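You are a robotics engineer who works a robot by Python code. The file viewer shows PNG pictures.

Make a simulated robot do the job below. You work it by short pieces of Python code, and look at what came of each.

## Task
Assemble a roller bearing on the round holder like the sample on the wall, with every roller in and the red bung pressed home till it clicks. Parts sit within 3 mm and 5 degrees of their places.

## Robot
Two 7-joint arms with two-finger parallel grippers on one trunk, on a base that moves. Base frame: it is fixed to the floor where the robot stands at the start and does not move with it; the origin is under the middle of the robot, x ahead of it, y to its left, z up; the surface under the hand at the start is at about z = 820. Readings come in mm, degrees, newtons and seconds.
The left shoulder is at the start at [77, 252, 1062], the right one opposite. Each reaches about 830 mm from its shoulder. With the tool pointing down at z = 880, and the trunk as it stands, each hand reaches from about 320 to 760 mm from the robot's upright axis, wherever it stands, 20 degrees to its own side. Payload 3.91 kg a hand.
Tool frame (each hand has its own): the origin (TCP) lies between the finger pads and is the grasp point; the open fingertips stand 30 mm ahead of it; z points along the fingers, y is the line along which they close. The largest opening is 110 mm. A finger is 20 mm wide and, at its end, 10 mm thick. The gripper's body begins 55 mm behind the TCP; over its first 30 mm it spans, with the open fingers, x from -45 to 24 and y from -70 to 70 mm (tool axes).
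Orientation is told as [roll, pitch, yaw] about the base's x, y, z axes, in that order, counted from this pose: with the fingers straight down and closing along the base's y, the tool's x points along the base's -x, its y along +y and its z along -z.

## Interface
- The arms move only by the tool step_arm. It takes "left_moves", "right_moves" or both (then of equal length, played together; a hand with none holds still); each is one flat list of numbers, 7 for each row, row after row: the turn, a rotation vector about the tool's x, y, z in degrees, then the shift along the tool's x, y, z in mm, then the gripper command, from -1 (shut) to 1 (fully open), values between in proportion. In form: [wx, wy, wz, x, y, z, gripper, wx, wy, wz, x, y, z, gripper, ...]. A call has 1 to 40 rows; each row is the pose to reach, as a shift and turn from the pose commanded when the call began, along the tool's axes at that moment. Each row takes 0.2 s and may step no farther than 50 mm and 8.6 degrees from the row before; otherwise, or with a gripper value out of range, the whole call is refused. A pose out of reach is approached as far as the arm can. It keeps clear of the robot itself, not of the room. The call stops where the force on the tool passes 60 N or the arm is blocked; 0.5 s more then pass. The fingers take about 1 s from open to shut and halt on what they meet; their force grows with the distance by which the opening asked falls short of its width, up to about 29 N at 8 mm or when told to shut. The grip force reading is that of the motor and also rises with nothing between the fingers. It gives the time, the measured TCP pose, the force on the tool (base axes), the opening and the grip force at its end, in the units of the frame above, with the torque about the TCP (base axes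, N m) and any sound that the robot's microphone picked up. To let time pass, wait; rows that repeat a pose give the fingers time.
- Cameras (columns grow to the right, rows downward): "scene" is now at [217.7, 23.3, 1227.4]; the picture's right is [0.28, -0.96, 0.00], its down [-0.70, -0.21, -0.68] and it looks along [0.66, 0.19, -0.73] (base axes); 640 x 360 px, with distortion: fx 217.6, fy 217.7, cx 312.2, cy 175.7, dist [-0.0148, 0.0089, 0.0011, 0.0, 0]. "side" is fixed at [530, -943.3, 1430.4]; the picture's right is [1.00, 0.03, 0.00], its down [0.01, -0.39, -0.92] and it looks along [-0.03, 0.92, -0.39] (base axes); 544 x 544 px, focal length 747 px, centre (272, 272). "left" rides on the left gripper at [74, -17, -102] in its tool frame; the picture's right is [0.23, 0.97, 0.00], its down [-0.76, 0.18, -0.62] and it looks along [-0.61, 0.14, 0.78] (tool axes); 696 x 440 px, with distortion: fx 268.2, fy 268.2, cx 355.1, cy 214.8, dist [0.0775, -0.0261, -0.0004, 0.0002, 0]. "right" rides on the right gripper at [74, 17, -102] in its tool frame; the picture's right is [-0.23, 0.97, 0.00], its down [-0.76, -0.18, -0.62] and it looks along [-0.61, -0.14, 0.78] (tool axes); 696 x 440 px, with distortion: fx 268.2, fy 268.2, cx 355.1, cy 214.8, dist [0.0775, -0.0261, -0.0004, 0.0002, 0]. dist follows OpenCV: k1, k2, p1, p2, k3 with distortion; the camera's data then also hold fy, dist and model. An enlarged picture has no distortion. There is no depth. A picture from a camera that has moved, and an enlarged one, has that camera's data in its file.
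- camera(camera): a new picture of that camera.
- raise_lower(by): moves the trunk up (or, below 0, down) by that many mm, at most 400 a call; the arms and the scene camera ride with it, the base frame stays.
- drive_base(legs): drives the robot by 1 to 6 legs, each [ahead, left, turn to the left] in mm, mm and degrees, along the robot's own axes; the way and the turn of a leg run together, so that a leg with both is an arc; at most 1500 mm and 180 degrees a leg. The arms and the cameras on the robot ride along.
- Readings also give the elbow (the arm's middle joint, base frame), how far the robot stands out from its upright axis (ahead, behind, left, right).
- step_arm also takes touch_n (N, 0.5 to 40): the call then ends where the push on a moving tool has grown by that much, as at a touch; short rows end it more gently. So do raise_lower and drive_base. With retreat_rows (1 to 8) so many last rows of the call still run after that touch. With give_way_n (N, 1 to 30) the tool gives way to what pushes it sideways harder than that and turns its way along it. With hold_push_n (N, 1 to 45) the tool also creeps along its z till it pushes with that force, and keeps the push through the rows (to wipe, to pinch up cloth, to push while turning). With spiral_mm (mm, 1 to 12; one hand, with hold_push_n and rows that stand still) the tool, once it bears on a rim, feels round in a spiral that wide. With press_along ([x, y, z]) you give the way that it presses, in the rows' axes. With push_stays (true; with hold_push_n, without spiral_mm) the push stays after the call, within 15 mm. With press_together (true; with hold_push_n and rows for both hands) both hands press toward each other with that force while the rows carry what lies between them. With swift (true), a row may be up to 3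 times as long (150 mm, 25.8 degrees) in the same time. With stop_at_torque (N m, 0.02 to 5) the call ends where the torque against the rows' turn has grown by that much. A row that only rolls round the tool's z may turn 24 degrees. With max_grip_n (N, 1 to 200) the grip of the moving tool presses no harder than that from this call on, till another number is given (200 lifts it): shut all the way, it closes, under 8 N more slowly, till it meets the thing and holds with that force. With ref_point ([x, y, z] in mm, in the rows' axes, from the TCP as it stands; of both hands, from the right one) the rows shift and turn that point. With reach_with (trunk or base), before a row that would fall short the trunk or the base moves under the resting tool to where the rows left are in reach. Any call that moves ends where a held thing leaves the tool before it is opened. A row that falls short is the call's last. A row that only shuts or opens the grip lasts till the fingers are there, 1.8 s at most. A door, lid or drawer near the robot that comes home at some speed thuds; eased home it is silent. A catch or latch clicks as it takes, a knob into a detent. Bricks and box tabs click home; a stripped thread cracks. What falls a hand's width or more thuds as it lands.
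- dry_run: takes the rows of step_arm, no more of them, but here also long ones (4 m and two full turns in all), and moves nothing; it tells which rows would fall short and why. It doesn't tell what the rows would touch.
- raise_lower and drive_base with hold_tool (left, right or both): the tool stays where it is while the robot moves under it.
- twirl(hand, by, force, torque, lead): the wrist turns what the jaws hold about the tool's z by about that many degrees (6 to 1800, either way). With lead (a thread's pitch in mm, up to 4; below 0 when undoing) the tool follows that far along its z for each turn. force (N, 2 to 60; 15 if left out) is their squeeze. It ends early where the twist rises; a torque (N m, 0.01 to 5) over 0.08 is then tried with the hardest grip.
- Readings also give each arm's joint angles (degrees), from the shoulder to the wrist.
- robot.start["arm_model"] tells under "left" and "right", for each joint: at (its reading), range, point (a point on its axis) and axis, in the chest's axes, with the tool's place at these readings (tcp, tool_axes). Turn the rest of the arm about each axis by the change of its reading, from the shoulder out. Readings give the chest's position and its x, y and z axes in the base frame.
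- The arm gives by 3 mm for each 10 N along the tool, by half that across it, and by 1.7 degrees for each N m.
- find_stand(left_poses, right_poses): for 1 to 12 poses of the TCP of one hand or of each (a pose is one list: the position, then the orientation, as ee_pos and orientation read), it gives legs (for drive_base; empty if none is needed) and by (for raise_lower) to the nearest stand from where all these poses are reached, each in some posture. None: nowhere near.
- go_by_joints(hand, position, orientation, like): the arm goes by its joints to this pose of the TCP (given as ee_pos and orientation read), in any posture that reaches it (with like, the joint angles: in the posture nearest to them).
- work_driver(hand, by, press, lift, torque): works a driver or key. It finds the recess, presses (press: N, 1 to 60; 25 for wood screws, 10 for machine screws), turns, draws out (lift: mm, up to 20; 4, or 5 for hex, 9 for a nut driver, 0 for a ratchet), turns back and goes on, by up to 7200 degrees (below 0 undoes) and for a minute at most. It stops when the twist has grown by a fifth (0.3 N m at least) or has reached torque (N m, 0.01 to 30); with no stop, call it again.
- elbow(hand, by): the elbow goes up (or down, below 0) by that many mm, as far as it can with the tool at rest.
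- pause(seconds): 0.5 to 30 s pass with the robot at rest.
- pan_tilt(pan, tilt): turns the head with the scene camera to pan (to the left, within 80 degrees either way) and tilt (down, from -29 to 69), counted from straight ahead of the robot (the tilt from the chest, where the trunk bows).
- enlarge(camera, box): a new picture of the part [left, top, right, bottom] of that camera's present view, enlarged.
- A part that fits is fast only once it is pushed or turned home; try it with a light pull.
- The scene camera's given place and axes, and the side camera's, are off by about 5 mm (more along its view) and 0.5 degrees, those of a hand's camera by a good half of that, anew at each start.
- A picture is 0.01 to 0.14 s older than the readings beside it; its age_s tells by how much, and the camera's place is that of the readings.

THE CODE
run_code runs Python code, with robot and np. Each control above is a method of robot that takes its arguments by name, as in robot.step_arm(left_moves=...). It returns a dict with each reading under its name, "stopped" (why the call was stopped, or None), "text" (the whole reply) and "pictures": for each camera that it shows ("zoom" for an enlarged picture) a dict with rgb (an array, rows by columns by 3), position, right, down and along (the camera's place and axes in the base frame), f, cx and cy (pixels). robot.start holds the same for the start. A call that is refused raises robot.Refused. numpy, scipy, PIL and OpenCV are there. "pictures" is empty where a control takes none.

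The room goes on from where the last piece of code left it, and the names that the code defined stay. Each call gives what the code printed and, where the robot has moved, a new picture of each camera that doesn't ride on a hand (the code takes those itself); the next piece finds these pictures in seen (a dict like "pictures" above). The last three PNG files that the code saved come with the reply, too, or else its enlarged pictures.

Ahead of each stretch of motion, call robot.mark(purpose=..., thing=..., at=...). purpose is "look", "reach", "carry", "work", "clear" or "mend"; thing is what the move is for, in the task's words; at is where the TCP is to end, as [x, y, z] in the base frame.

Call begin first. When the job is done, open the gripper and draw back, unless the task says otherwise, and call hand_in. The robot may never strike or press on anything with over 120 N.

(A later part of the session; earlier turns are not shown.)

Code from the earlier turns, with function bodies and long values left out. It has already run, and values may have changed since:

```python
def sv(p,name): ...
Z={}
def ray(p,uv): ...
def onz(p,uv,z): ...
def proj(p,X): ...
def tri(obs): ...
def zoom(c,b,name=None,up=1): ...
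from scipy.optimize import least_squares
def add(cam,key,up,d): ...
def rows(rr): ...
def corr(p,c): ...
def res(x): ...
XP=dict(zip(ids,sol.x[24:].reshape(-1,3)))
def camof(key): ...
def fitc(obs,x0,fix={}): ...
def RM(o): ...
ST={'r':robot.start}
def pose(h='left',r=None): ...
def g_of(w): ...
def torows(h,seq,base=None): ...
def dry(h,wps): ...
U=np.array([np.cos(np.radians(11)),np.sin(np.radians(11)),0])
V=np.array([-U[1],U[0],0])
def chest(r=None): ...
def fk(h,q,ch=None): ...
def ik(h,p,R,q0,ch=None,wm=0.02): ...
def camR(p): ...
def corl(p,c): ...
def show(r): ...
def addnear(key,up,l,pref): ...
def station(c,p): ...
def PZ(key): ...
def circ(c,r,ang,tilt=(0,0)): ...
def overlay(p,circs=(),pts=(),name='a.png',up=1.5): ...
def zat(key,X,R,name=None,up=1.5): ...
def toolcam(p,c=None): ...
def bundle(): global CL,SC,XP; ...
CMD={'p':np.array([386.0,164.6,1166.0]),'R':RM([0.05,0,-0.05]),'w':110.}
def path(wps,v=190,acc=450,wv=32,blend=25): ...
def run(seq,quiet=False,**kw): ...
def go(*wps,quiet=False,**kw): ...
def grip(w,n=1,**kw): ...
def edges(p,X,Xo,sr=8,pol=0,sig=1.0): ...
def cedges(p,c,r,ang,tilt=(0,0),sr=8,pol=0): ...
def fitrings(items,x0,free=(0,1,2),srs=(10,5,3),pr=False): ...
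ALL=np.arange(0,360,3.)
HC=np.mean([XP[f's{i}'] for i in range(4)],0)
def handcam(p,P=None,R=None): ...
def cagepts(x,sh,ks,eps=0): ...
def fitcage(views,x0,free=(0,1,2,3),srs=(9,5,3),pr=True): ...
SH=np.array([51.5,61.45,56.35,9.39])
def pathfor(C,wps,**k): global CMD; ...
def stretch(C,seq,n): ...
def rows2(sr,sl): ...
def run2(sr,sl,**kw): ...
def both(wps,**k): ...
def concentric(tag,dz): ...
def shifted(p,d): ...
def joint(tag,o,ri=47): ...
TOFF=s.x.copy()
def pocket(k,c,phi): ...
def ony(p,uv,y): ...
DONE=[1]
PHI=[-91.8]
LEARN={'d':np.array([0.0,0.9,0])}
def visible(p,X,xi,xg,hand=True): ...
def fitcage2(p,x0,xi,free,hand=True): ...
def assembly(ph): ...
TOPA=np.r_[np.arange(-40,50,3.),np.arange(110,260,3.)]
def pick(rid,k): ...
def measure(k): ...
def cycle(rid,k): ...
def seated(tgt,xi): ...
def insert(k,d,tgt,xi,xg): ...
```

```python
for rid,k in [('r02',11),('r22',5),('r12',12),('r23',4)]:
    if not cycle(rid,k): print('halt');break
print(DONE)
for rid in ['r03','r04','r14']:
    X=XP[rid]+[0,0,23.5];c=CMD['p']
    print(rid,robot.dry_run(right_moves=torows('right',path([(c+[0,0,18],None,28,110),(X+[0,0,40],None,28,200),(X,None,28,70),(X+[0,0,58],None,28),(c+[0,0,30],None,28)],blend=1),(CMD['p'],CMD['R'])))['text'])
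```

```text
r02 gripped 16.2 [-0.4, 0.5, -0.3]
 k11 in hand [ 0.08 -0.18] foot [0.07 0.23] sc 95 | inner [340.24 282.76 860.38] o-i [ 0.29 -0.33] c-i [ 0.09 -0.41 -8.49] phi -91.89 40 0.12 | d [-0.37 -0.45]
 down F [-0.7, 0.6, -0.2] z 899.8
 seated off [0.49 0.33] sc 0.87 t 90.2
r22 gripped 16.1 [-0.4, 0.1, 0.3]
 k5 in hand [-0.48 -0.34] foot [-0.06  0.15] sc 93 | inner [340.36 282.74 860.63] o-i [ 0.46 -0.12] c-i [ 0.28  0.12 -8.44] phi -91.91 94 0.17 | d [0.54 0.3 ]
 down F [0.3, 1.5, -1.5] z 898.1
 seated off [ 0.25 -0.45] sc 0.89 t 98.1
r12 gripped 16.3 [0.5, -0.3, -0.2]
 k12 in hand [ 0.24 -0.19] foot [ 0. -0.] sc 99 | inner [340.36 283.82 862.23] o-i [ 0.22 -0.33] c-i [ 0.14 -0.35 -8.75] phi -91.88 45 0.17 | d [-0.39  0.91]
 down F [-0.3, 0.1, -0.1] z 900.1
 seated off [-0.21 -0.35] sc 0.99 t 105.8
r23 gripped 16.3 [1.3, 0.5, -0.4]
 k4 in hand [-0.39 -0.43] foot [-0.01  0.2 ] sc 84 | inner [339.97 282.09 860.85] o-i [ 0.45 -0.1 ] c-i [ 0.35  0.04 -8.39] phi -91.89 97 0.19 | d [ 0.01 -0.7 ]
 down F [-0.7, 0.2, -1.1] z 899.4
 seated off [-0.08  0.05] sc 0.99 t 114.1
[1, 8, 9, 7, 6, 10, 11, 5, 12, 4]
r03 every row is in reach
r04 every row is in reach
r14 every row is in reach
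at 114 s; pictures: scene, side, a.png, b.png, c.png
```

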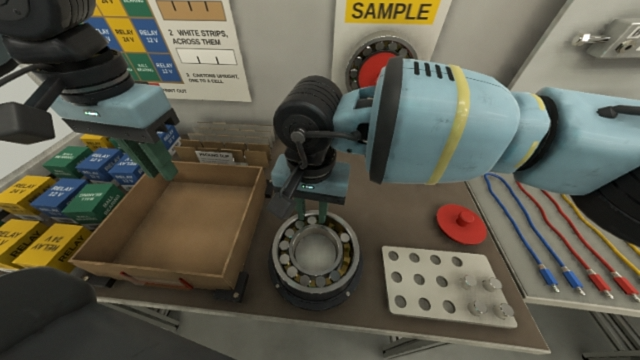

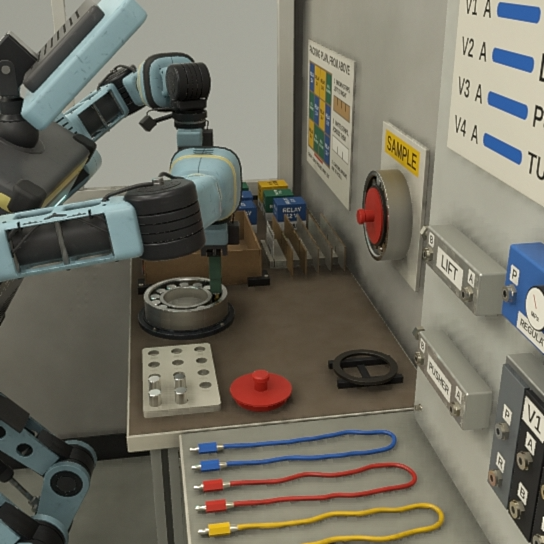

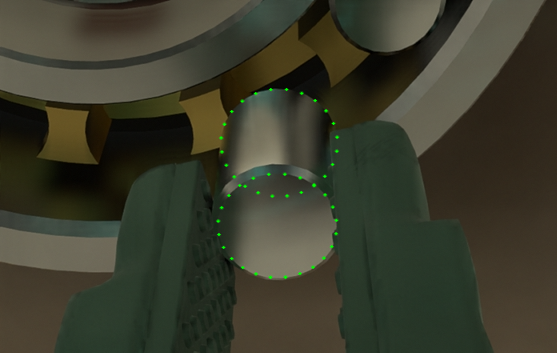

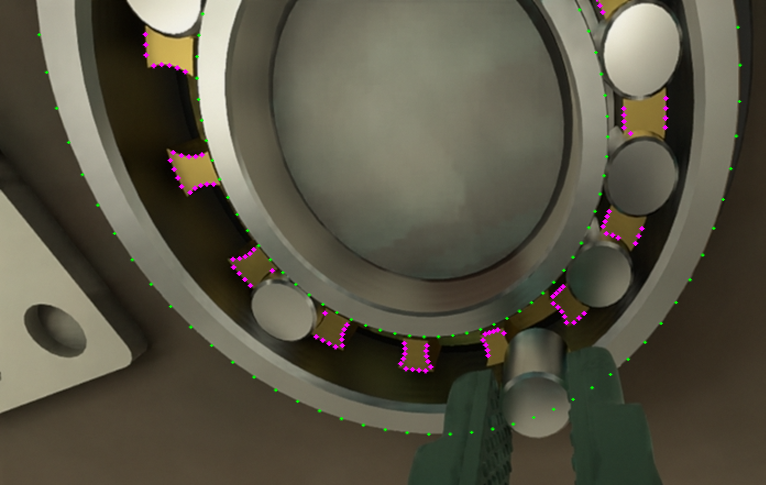

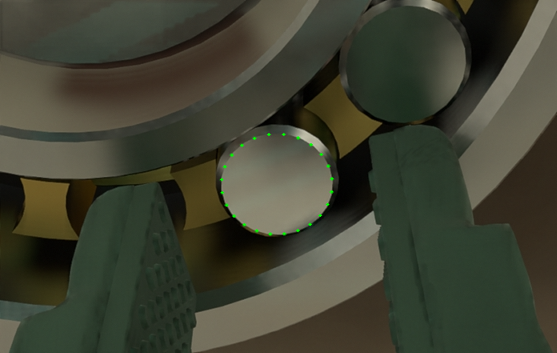

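```python
for rid,k in [('r13',13),('r03',0),('r04',3),('r14',2)]:
    if not cycle(rid,k): print('halt');break
print(sorted(DONE))
```

```text
r13 gripped 16.3 [0.1, 1.4, 0.2]
 k13 in hand [-0.2  -0.26] foot [0.02 0.12] sc 83 | inner [340.26 282.75 861.62] o-i [ 0.3 -0.2] c-i [ 0.2  -0.25 -8.86] phi -91.8 68 0.18 | d [ 0.16 -0.12]
 down F [-0.3, 0.2, -0.7] z 899.9
 seated off [-0.3   0.07] sc 0.98 t 122.6
r03 gripped 16.9 [-0.4, 1.9, -0.6]
 k0 in hand [ 0.19 -0.15] foot [ 0.02 -0.56] sc 87 | inner [339.52 283.81 861.02] o-i [ 0.38 -0.22] c-i [ 0.16 -0.26 -8.7 ] phi -91.69 78 0.24 | d [-1.1   1.38]
 down F [-0.9, 0.0, -0.8] z 900.5
 seated off [0.51 0.21] sc 0.98 t 130.3
r04 gripped 16.4 [-0.6, 0.1, -0.4]
 k3 in hand [-0.17 -0.21] foot [0.01 0.15] sc 97 | inner [340.64 282.73 860.62] o-i [ 0.38 -0.14] c-i [ 0.37 -0.09 -8.49] phi -91.89 79 0.17 | d [ 0.72 -0.68]
 down F [0.2, -0.6, -1.6] z 898.3
 seated off [-0.61 -0.15] sc 0.76 t 138.6
r14 gripped 16.6 [-0.1, 0.6, 0.3]
 k2 in hand [ 0.65 -0.25] foot [-0.15 -0.16] sc 91 | inner [340.11 282.65 860.32] o-i [ 0.38 -0.2 ] c-i [ 0.29 -0.21 -8.42] phi -91.74 62 0.21 | d [-0.7  -0.05]
 down F [-0.2, -0.1, 2.0] z 899.6
 seated off [-0.01 -0.44] sc 0.65 t 147.2
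halt
[0, 1, 2, 3, 4, 5, 6, 7, 8, 9, 10, 11, 12, 13]
at 147 s; pictures: scene, side, a.png, b.png, c.png
```

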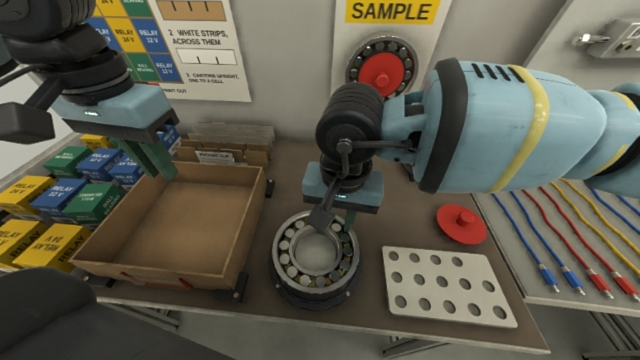

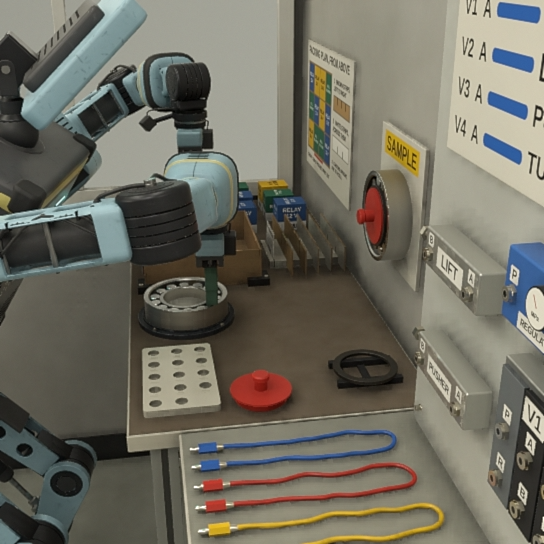

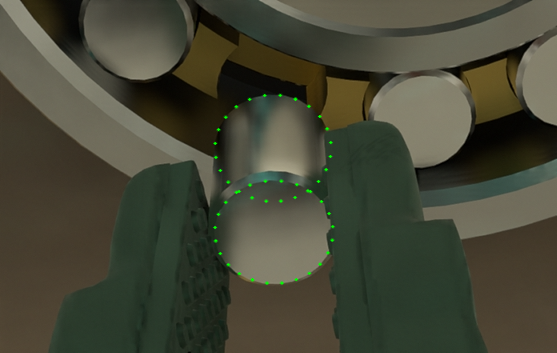

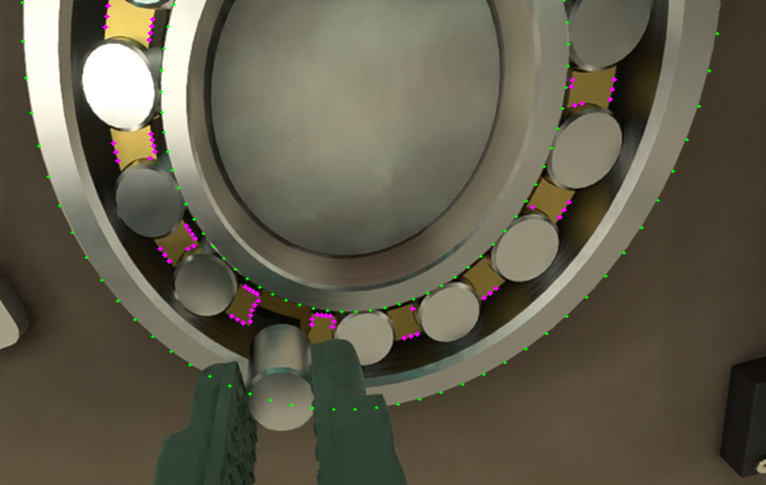

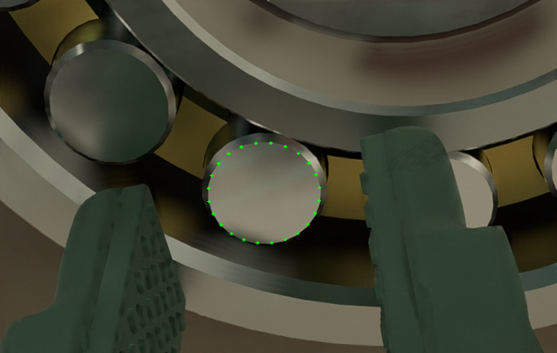

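```python
wa=fitc([('side_in',1.8,[(191,690),(881,708),(530,527),(550,874)]),('sc_in',1.6,[(543,285),(961,305),(740,156),(765,438)])],[630,50,835,52])[0];print('washer',wa,wa[:3]@U,wa[:3]@V)
Tw=wa[:3]+[-1,.5,27];c=CMD['p']
seq=path([(c+[0,0,25],None,28,110),(Tw+[-25,10,55],[0,0,11],110),(Tw+[0,0,24],None,110,70)],blend=20)
t=robot.dry_run(right_moves=torows('right',seq+[(Tw,RM([0,0,11]),110)],(CMD['p'],CMD['R'])))['text'];print(t)
if 'every row' in t:
    robot.mark(purpose='reach',thing='black washer',at=list(Tw))
    run(seq)
    zat('right_w',wa[:3],60);ph=handcam(Z['right_w'])
    xw=fitrings([(ph,50.8,-.3,np.arange(-90,90,2.),1),(ph,40.2,0,np.arange(110,250,2.),0)],wa[:3]+[-1,.5,0],srs=(12,6,3),pr=True)
    overlay(ph,[[*xw[:3],50.8],[*xw[:3],40.2]],name='a.png')
    p=zat('sc_c20',HC+[0,0,25],80)
    xi=fitrings([(p,46.9,-.3,ALL,-1),(p,75.2,5.7,ALL,-1)],[341.3,282.4,861],srs=(6,3,2),pr=True)
    overlay(p,[[*pocket(k,xi,-91.8)[:2],xi[2]-1,8.08] for k in range(14)],name='b.png',up=1.8)
    zat('side_c20',HC+[0,0,25],80,'c.png',1.6)
```

```text
washer [651.4   84.65 836.76  50.97] 655.5802340536073 -41.20130263800002
every row is in reach
t 150.5 stop None pos [651.2, 83.4, 887.3] ori [0.1, 0.1, 10.6] F [0.9, 1.1, 0.1] T [0.01, -0.01, -0.02] w 107.5 0.2
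  > right joints allow a turn about the tool's z of: [330.0, -10.0]
  meas-cmd [ 0.8  -1.75 -0.46  0.08  0.12 -0.4 ]
  fit [648.14  86.13 837.24   0.     0.     0.  ] n [76, 70] med 0.17
  fit [341.36 282.25 861.45   0.     0.     0.  ] n [120, 116] med 0.31
at 150 s; pictures: scene, side, a.png, b.png, c.png
```

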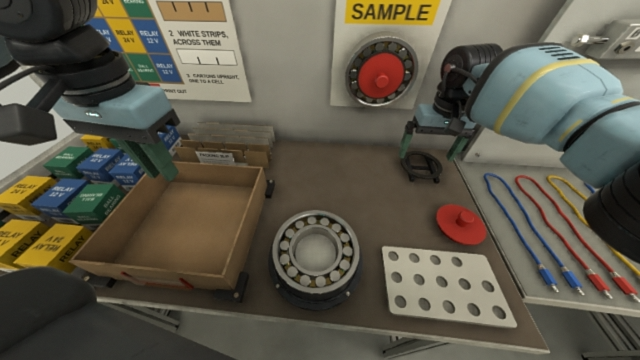

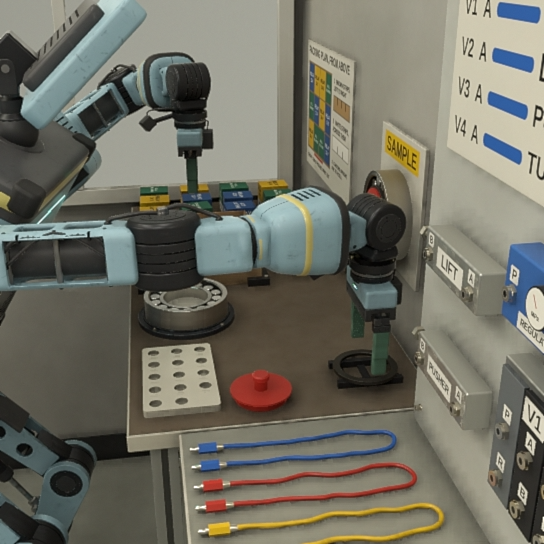

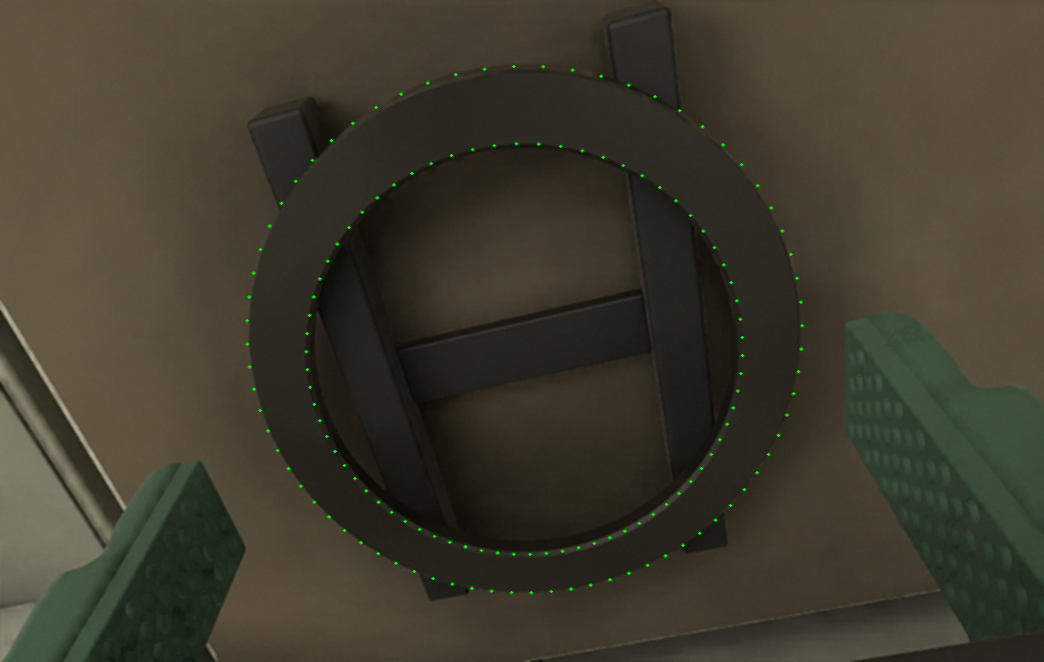

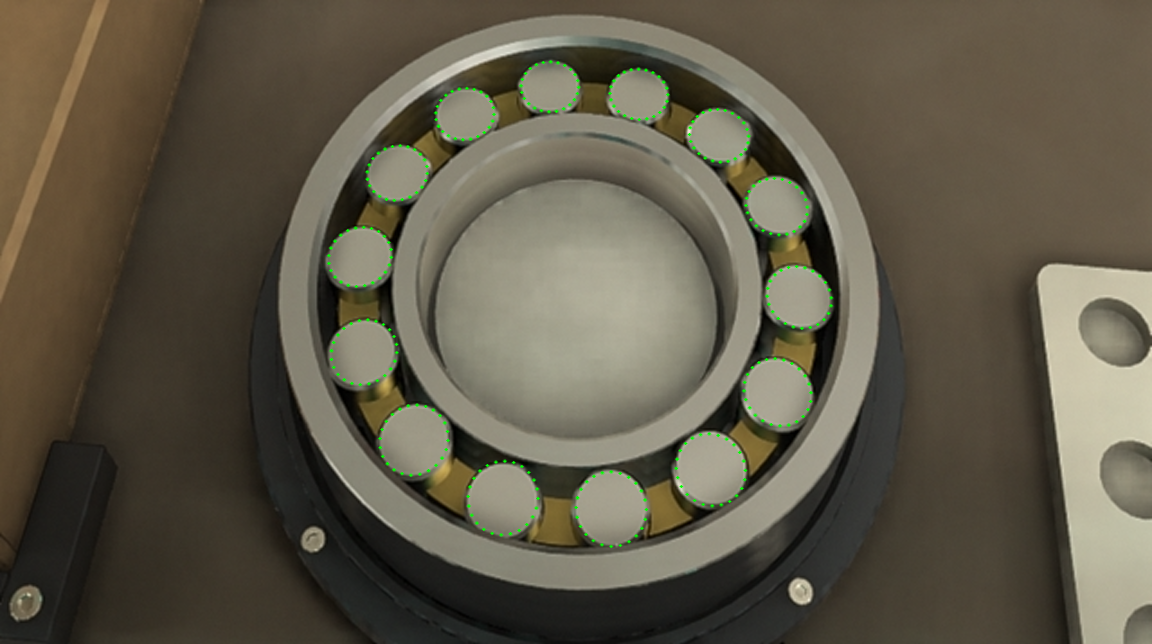

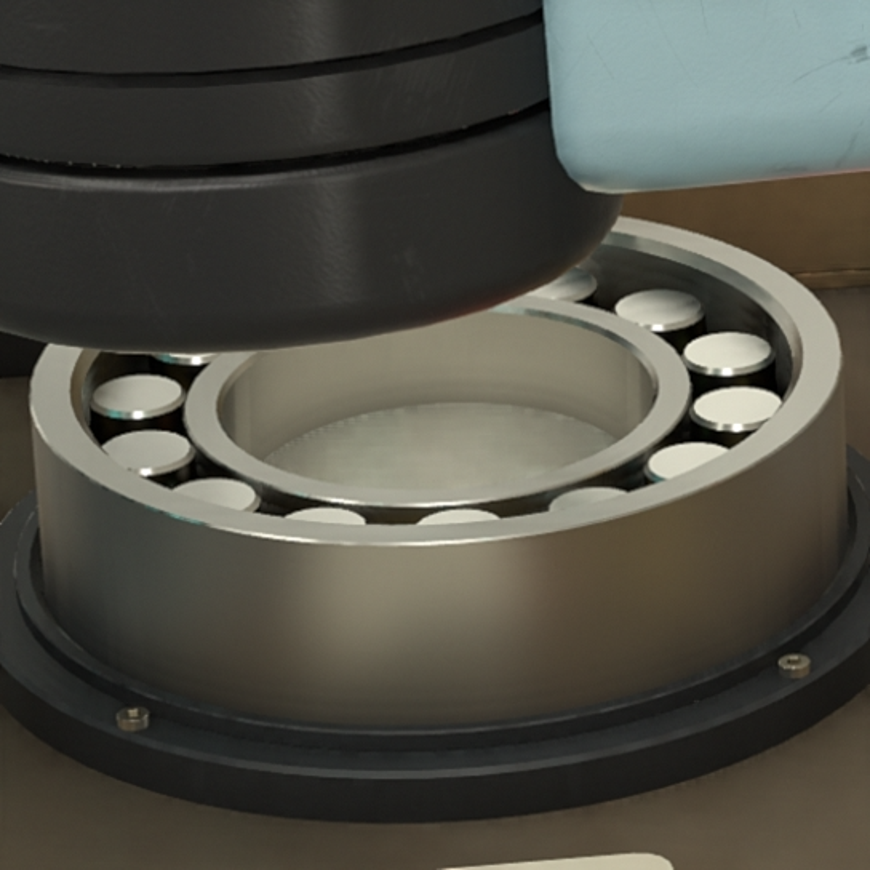

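```python
Tw=np.array([xw[0]+.3,xw[1],863.7])
go((Tw+[0,0,12],None,110),(Tw,None,110),v=55)
r=grip(0)
if 98<r['right_gripper_width']<103:
    Th=np.array([340.3,282.7,863.7+29.2])
    robot.mark(purpose='carry',thing='black washer',at=list(Th))
    go((Tw+[-8,0,50],None,0,90),(Th+[25,-16,32],None,0,180),(Th+[0,0,24],None,0,80),(Th+[0,0,10],None,0,50),blend=20,acc=350)
    zat('right_w2',HC+[0,0,38],78);ph=handcam(Z['right_w2'])
    xw2=fitrings([(ph,50.8,-.3,np.arange(-70,90,2.),1),(ph,40.2,0,np.arange(110,250,2.),0)],CMD['p']+[-.3,0,-26.5],srs=(12,6,3),pr=True)
    xo=fitrings([(ph,75.2,-.3,ALL,-1),(ph,67.8,0,ALL,0)],[340.6,282.5,866.7],srs=(12,6,3),pr=True)
    overlay(ph,[[*xw2[:3],50.8],[*xw2[:3],40.2],[*xo[:3],75.2]],name='a.png')
    zat('side_w2',HC+[0,0,35],80,'b.png',1.6);zat('sc_w2',HC+[0,0,35],80,'c.png',1.6)
```

```text
t 151.5 stop None pos [650.0, 86.2, 863.6] ori [0.0, 0.1, 10.8] F [-0.6, -1.1, 0.6] T [0.02, -0.05, -0.01] w 107.5 0.1
  > right joints allow a turn about the tool's z of: [330.0, -10.0]
  meas-cmd [ 1.56  0.07 -0.1  -0.02  0.1  -0.2 ]
t 152.4 stop None pos [650.0, 86.2, 863.5] ori [0.0, 0.1, 10.7] F [0.0, 0.6, 0.0] T [-0.02, -0.01, -0.04] w 101.2 28.8
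  > right_mean force: [0.27, 0.19, 0.37]
  > right joints allow a turn about the tool's z of: [330.0, -10.0]
  meas-cmd [ 1.56  0.07 -0.2  -0.02  0.1  -0.3 ]
t 156.3 stop None pos [341.3, 282.6, 903.7] ori [0.0, 0.0, 10.8] F [1.4, 0.0, -1.5] T [-0.01, -0.02, 0.01] w 101.2 28.9
  > right joints allow a turn about the tool's z of: [280.0, -80.0]
  meas-cmd [ 1.  -0.1  0.8  0.   0.  -0.2]
  fit [340.84 282.49 875.     0.     0.     0.  ] n [27, 66] med 0.25
  fit [340.5  282.68 867.22   0.     0.     0.  ] n [84, 105] med 0.29
at 156 s; pictures: scene, side, a.png, b.png, c.png
```

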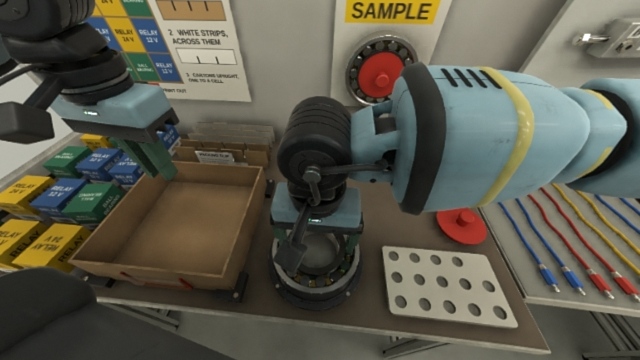

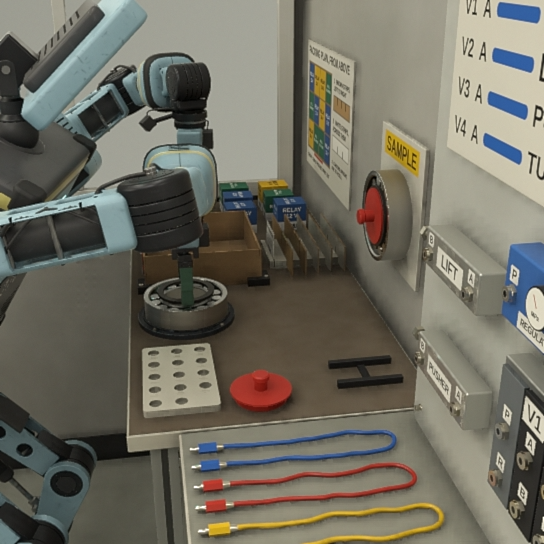

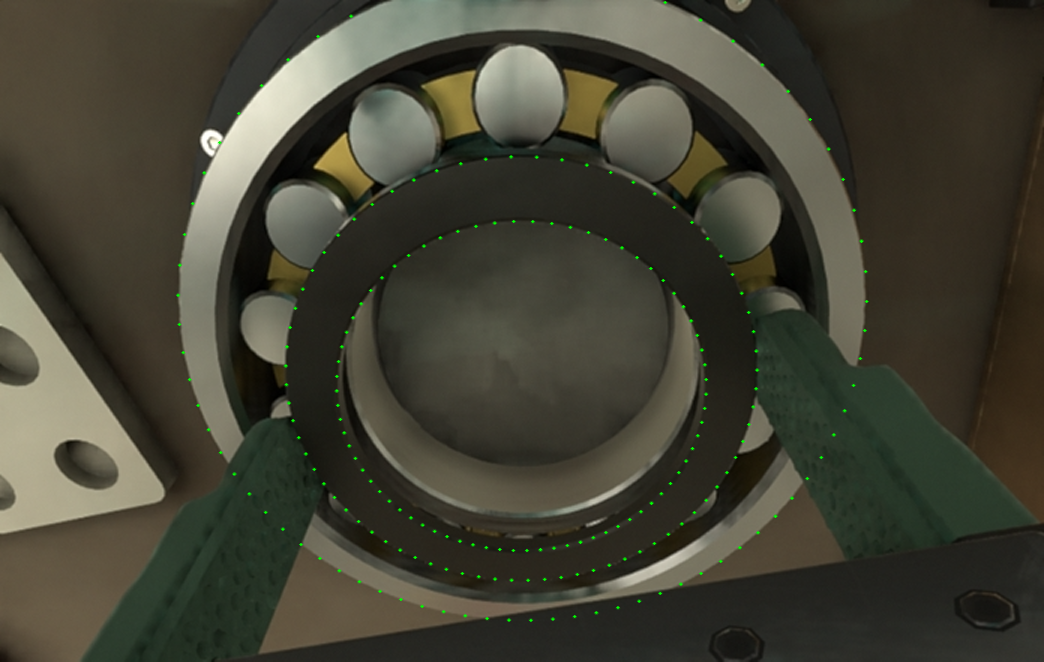

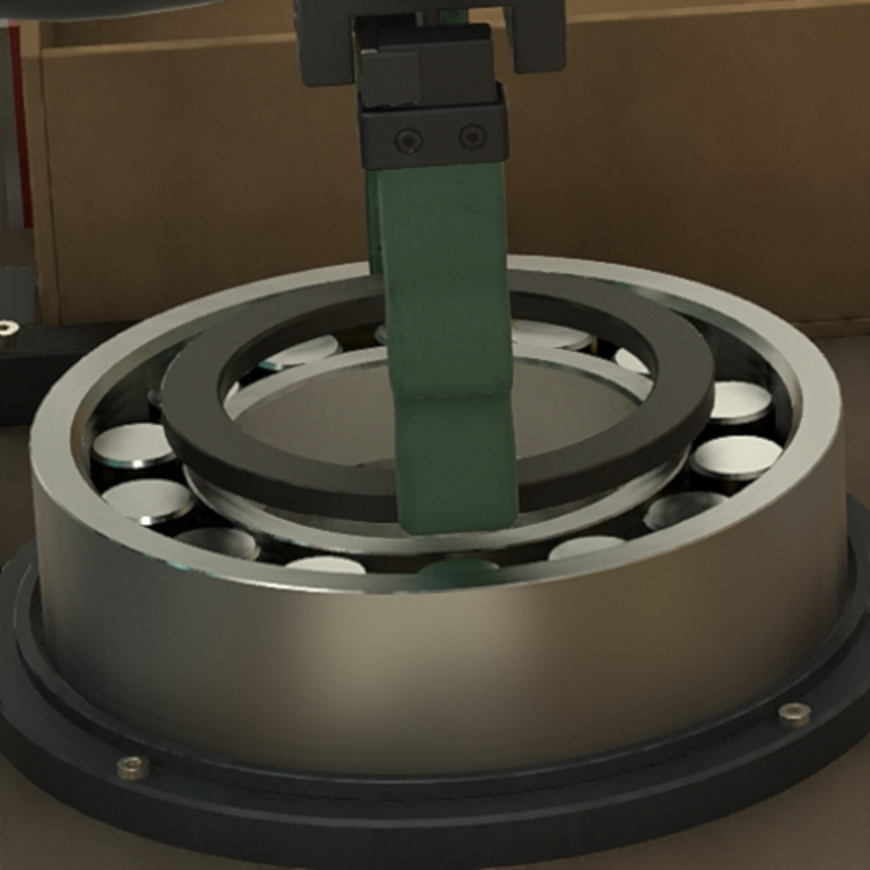

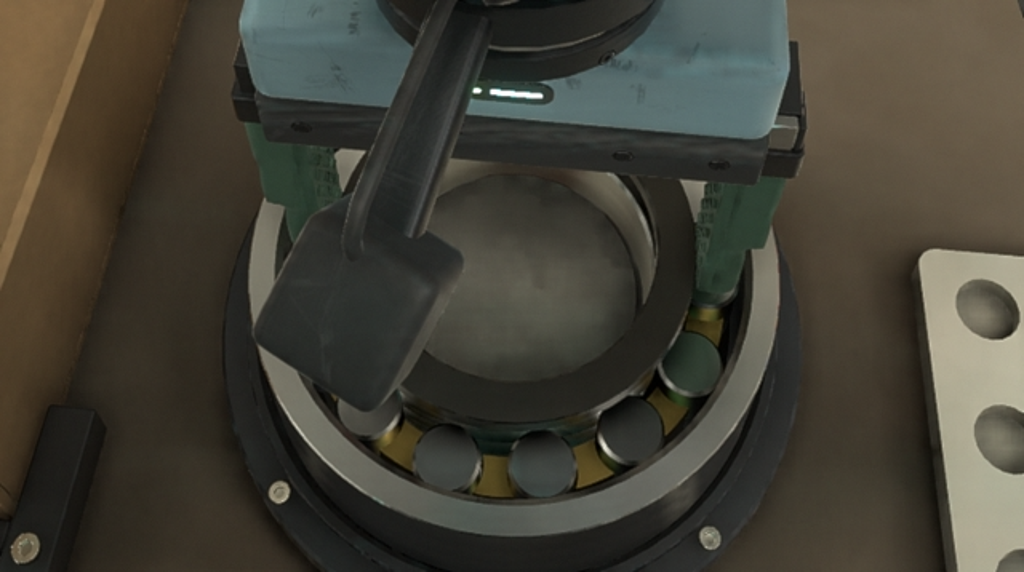

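```python
r=go((CMD['p']+[-.5,.4,-9.7],None,0),v=25,touch_n=6)
zat('right_w3',HC+[0,0,32],78);ph=handcam(Z['right_w3'])
xw3=fitrings([(ph,50.8,-.3,np.arange(-70,90,2.),1),(ph,40.2,0,np.arange(110,250,2.),0)],CMD['p']+[.5,-.2,-27.9],srs=(12,6,3),pr=True)
xo=fitrings([(ph,75.2,-.3,ALL,-1),(ph,67.8,0,ALL,0)],[340.6,282.5,866.7],srs=(12,6,3),pr=True)
overlay(ph,[[*xw3[:3],50.8],[*xw3[:3],40.2],[*xo[:3],75.2]],name='a.png',up=1.2)
p=zat('side_w3',HC+[0,0,35],80,'b.png',1.6)
bu=fitc([('side_cage',1.8,[(54,735),(688,722),(375,899),(480,570)]),('sc_bung',1.6,[(258,260),(786,310),(490,61),(555,507)])],[490,20,835,47])[0];print('bung',bu)
```

```text
t 157.3 stop None pos [340.7, 282.5, 894.2] ori [0.0, -0.1, 10.7] F [0.1, -1.7, 1.7] T [0.16, 0.01, -0.01] w 101.2 28.8
  > right joints allow a turn about the tool's z of: [280.0, -80.0]
  meas-cmd [ 0.9  -0.6   1.    0.02 -0.1  -0.3 ]
  fit [340.24 282.9  865.6    0.     0.     0.  ] n [59, 63] med 0.16
  fit [340.06 282.21 865.29   0.     0.     0.  ] n [69, 95] med 0.26
bung [489.13  14.57 835.58  46.17]
at 157 s; pictures: scene, side, a.png, b.png
```

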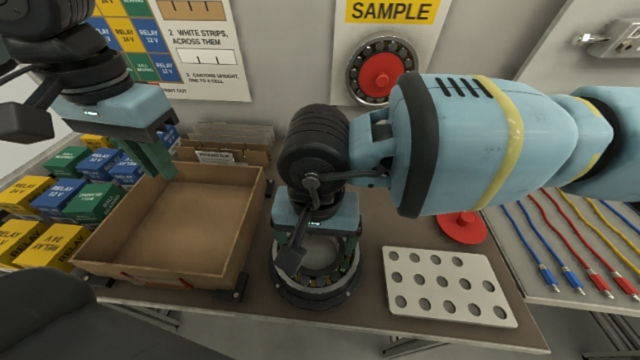

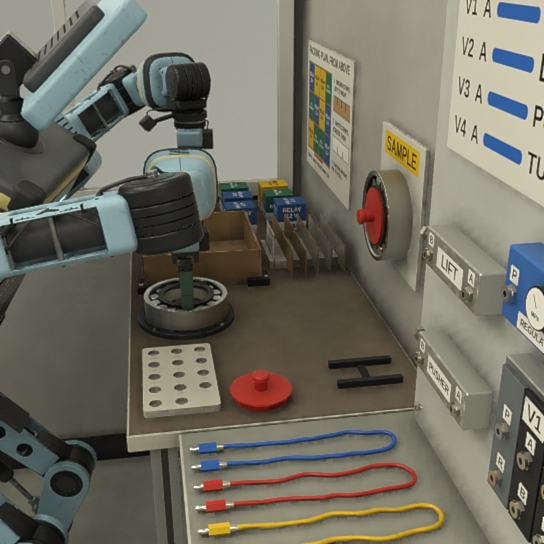

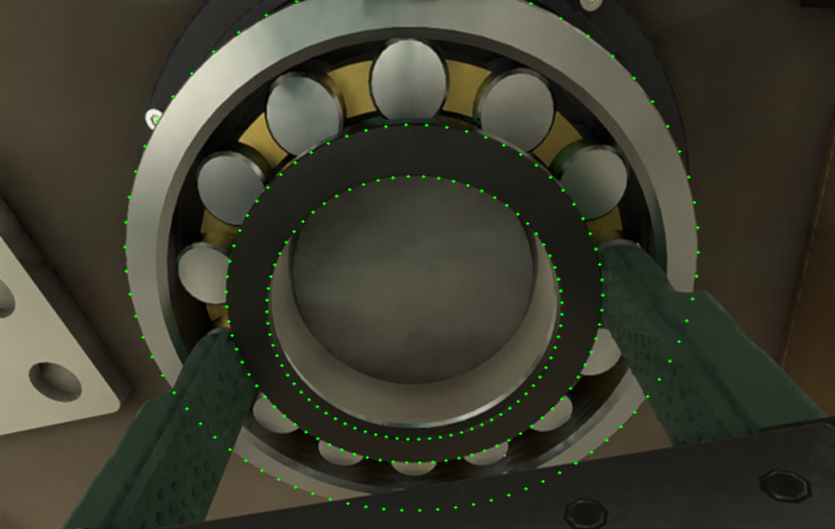

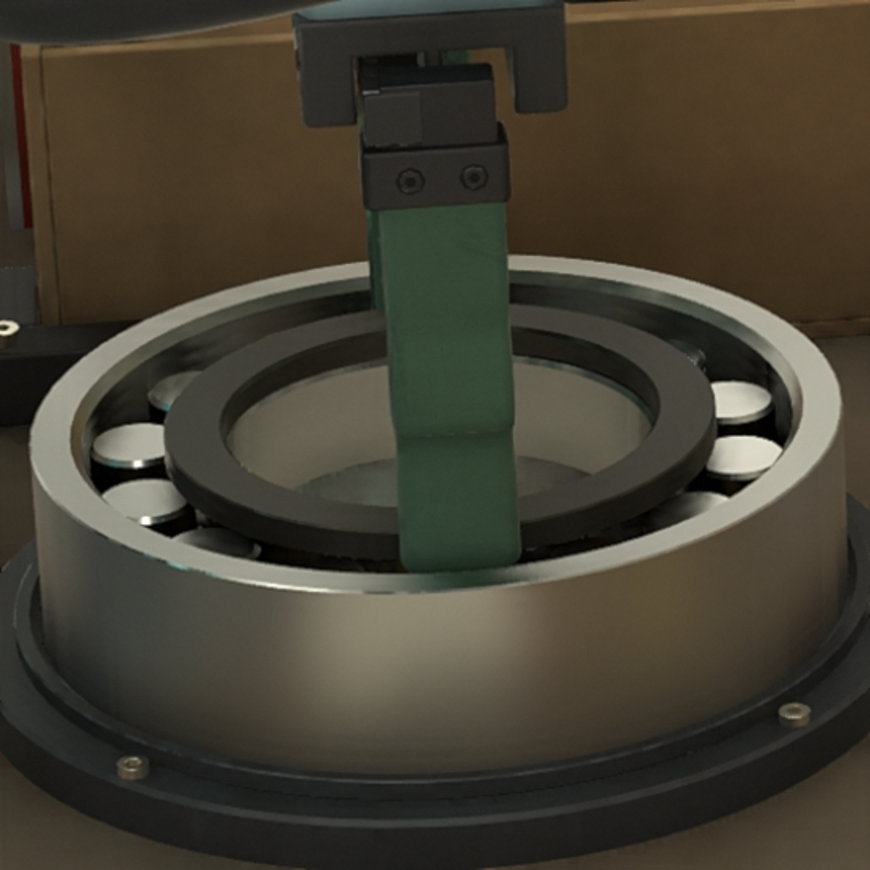

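```python
robot.mark(purpose='clear',thing='black washer',at=list(CMD['p']+[0,0,25]))
r=run([(CMD['p']+[0,0,.6],CMD['R'],105.5)])
if r['right_gripper_width']>103.5:
    Tb=bu[:3]+[-1.3,.7,32];c=CMD['p']
    robot.mark(purpose='reach',thing='red bung',at=list(Tb))
    go((c+[0,0,30],None,105.5,70),(Tb+[-8,14,58],None,42),(Tb+[0,0,34],None,42,70),blend=13)
    zat('right_b',bu[:3]+[0,0,8],54);ph=handcam(Z['right_b'])
    xb=fitrings([(ph,46,0,ALL,0)],bu[:3]+[-1.3,.7,0],srs=(12,6,3),pr=True)
    xk=fitrings([(ph,10.9,0,ALL,0),(ph,12.9,-1.9,ALL,0)],xb[:3]+[0,0,24.9],free=(0,1),srs=(5,3),pr=True)
    overlay(ph,[[*xb[:3],46],[*xk[:3],10.9]],name='a.png')
    p=zat('sc_w4',HC+[0,0,30],80,'b.png',1.8)
    zat('side_b',bu[:3]+[0,0,10],52,'c.png',1.6)
```

```text
t 157.9 stop None pos [341.6, 282.5, 892.9] ori [0.0, -0.1, 10.7] F [-0.5, -0.4, -0.6] T [-0.02, 0.01, 0.04] w 104.9 0.1
  > right joints allow a turn about the tool's z of: [280.0, -80.0]
  meas-cmd [ 1.8  -0.6  -0.9   0.02 -0.1  -0.3 ]
t 161.2 stop None pos [488.5, 14.1, 901.5] ori [-0.1, 0.3, 11.0] F [0.0, -0.7, 0.5] T [0.0, 0.01, -0.02] w 40.8 0.0
  > right joints allow a turn about the tool's z of: [320.0, -40.0]
  meas-cmd [ 0.67 -1.17 -0.08 -0.16  0.28  0.  ]
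  fit [486.91  15.79 835.99   0.     0.     0.  ] n [104] med 0.5
  fit [486.73  15.66 860.89   0.     0.     0.  ] n [82, 110] med 0.22
at 161 s; pictures: scene, side, a.png, b.png, c.png
```

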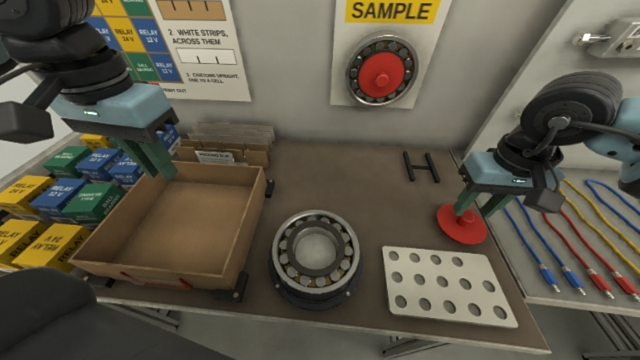

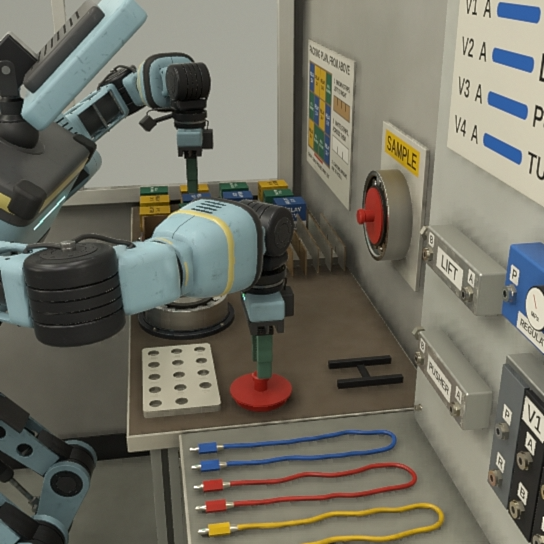

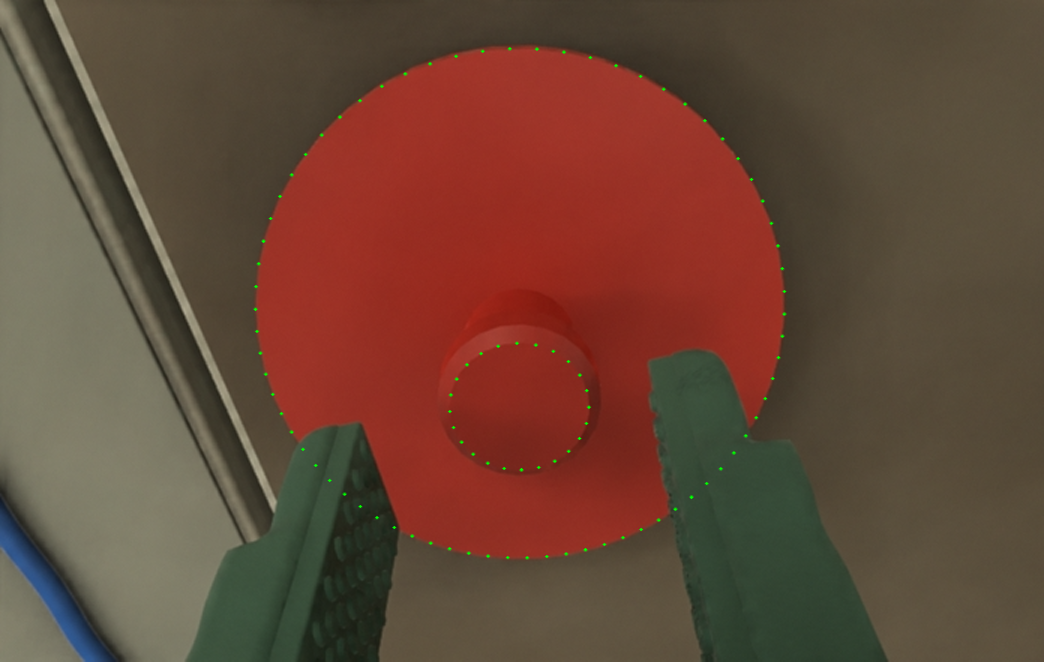

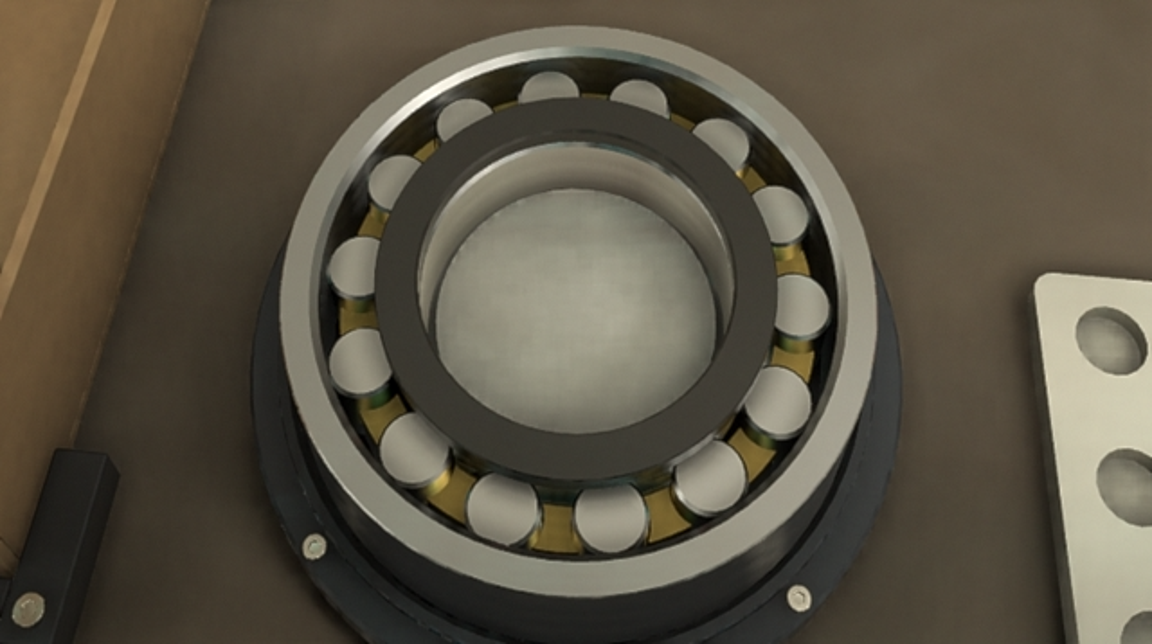

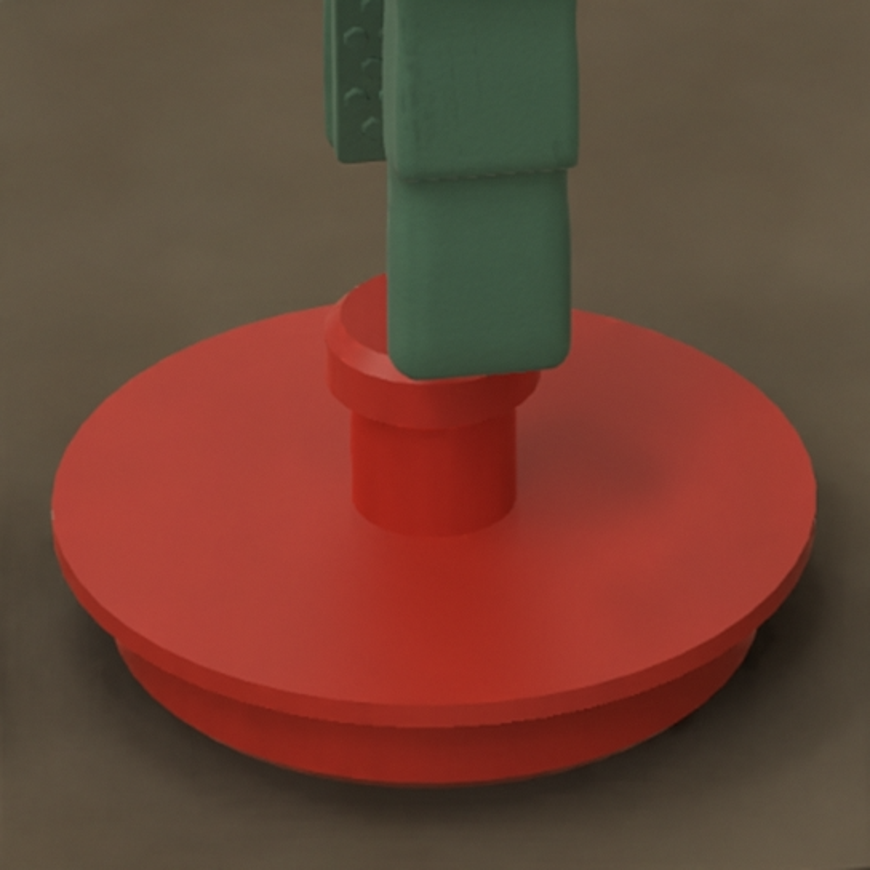

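```python
p=PZ('sc_w4')
xo=fitrings([(p,75.2,-.3,ALL,-1),(p,67.8,0,ALL,0)],[341.4,282.2,867.3],srs=(6,3,2),pr=True)
xw4=fitrings([(p,51,-.3,np.arange(-70,100,2.),1),(p,40.2,0,np.arange(120,270,2.),0)],xo[:3]-[0,0,1],free=(0,1,3),srs=(5,3,2),pr=True)
Tb=np.array([486.95,15.75,868.2])
go((Tb,None,36),v=70)
r=grip(0)
if 22<r['right_gripper_width']<27.5:
    Th=np.array([340.3,282.6,901.5])
    robot.mark(purpose='carry',thing='red bung',at=list(Th))
    go((Tb+[-5,8,64],None,0,120),(Th+[6,-10,36],None,0,180),(Th+[0,0,19],None,0,60),blend=22)
    zat('right_b2',HC+[0,0,42],78);ph=handcam(Z['right_b2'])
    xb=fitrings([(ph,46.1,0,ALL,0)],CMD['p']+[0,0,-32.4],srs=(12,6,3),pr=True)
    xb2=fitrings([(ph,46.1,0,ALL,0),(ph,10.9,24.9,ALL,0)],xb[:3],free=(0,1,2,4,5),srs=(6,3),pr=True)
    xo=fitrings([(ph,75.2,-.3,ALL,-1),(ph,67.8,0,ALL,0)],[340.6,282.5,866.7],srs=(12,6,3),pr=True)
    overlay(ph,[[*xb[:3],46.1],[*xo[:3],75.2]],name='a.png')
    zat('side_b2',HC+[0,0,42],80,'b.png',1.8);zat('sc_b2',HC+[0,0,42],80,'c.png',1.6)
```

```text
fit [341.52 282.3  867.47   0.     0.     0.  ] n [120, 116] med 0.2
  fit [342.22 283.05 866.47   0.23   0.     0.  ] n [79, 66] med 0.14
t 162.6 stop None pos [486.4, 15.1, 868.7] ori [-0.1, 0.0, 11.0] F [0.1, -0.8, 0.0] T [-0.03, -0.03, -0.01] w 35.1 0.0
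  > right joints allow a turn about the tool's z of: [300.0, -40.0]
  meas-cmd [-0.55 -0.65  0.5  -0.1  -0.02  0.  ]
t 163.2 stop None pos [486.3, 15.1, 868.9] ori [-0.1, 0.0, 11.0] F [-0.3, -0.3, 0.3] T [0.04, -0.01, -0.01] w 24.7 29.4
  > right_mean force: [-0.11, -0.25, 0.48]
  > right joints allow a turn about the tool's z of: [300.0, -40.0]
  meas-cmd [-0.65 -0.65  0.7  -0.1  -0.02  0.  ]
t 166.4 stop None pos [340.9, 283.0, 920.2] ori [-0.1, 0.0, 11.0] F [0.4, -0.3, -1.3] T [-0.03, 0.02, 0.0] w 24.7 29.7
  > right joints allow a turn about the tool's z of: [270.0, -80.0]
  meas-cmd [ 0.6   0.4  -0.3  -0.1  -0.02  0.  ]
  fit [340.07 282.42 888.1    0.     0.     0.  ] n [94] med 0.68
  fit [340.12 282.38 888.27   0.     0.07   0.02] n [94, 98] med 0.32
  fit [340.86 282.4  866.66   0.     0.     0.  ] n [91, 102] med 0.26
at 166 s; pictures: scene, side, a.png, b.png, c.png
```

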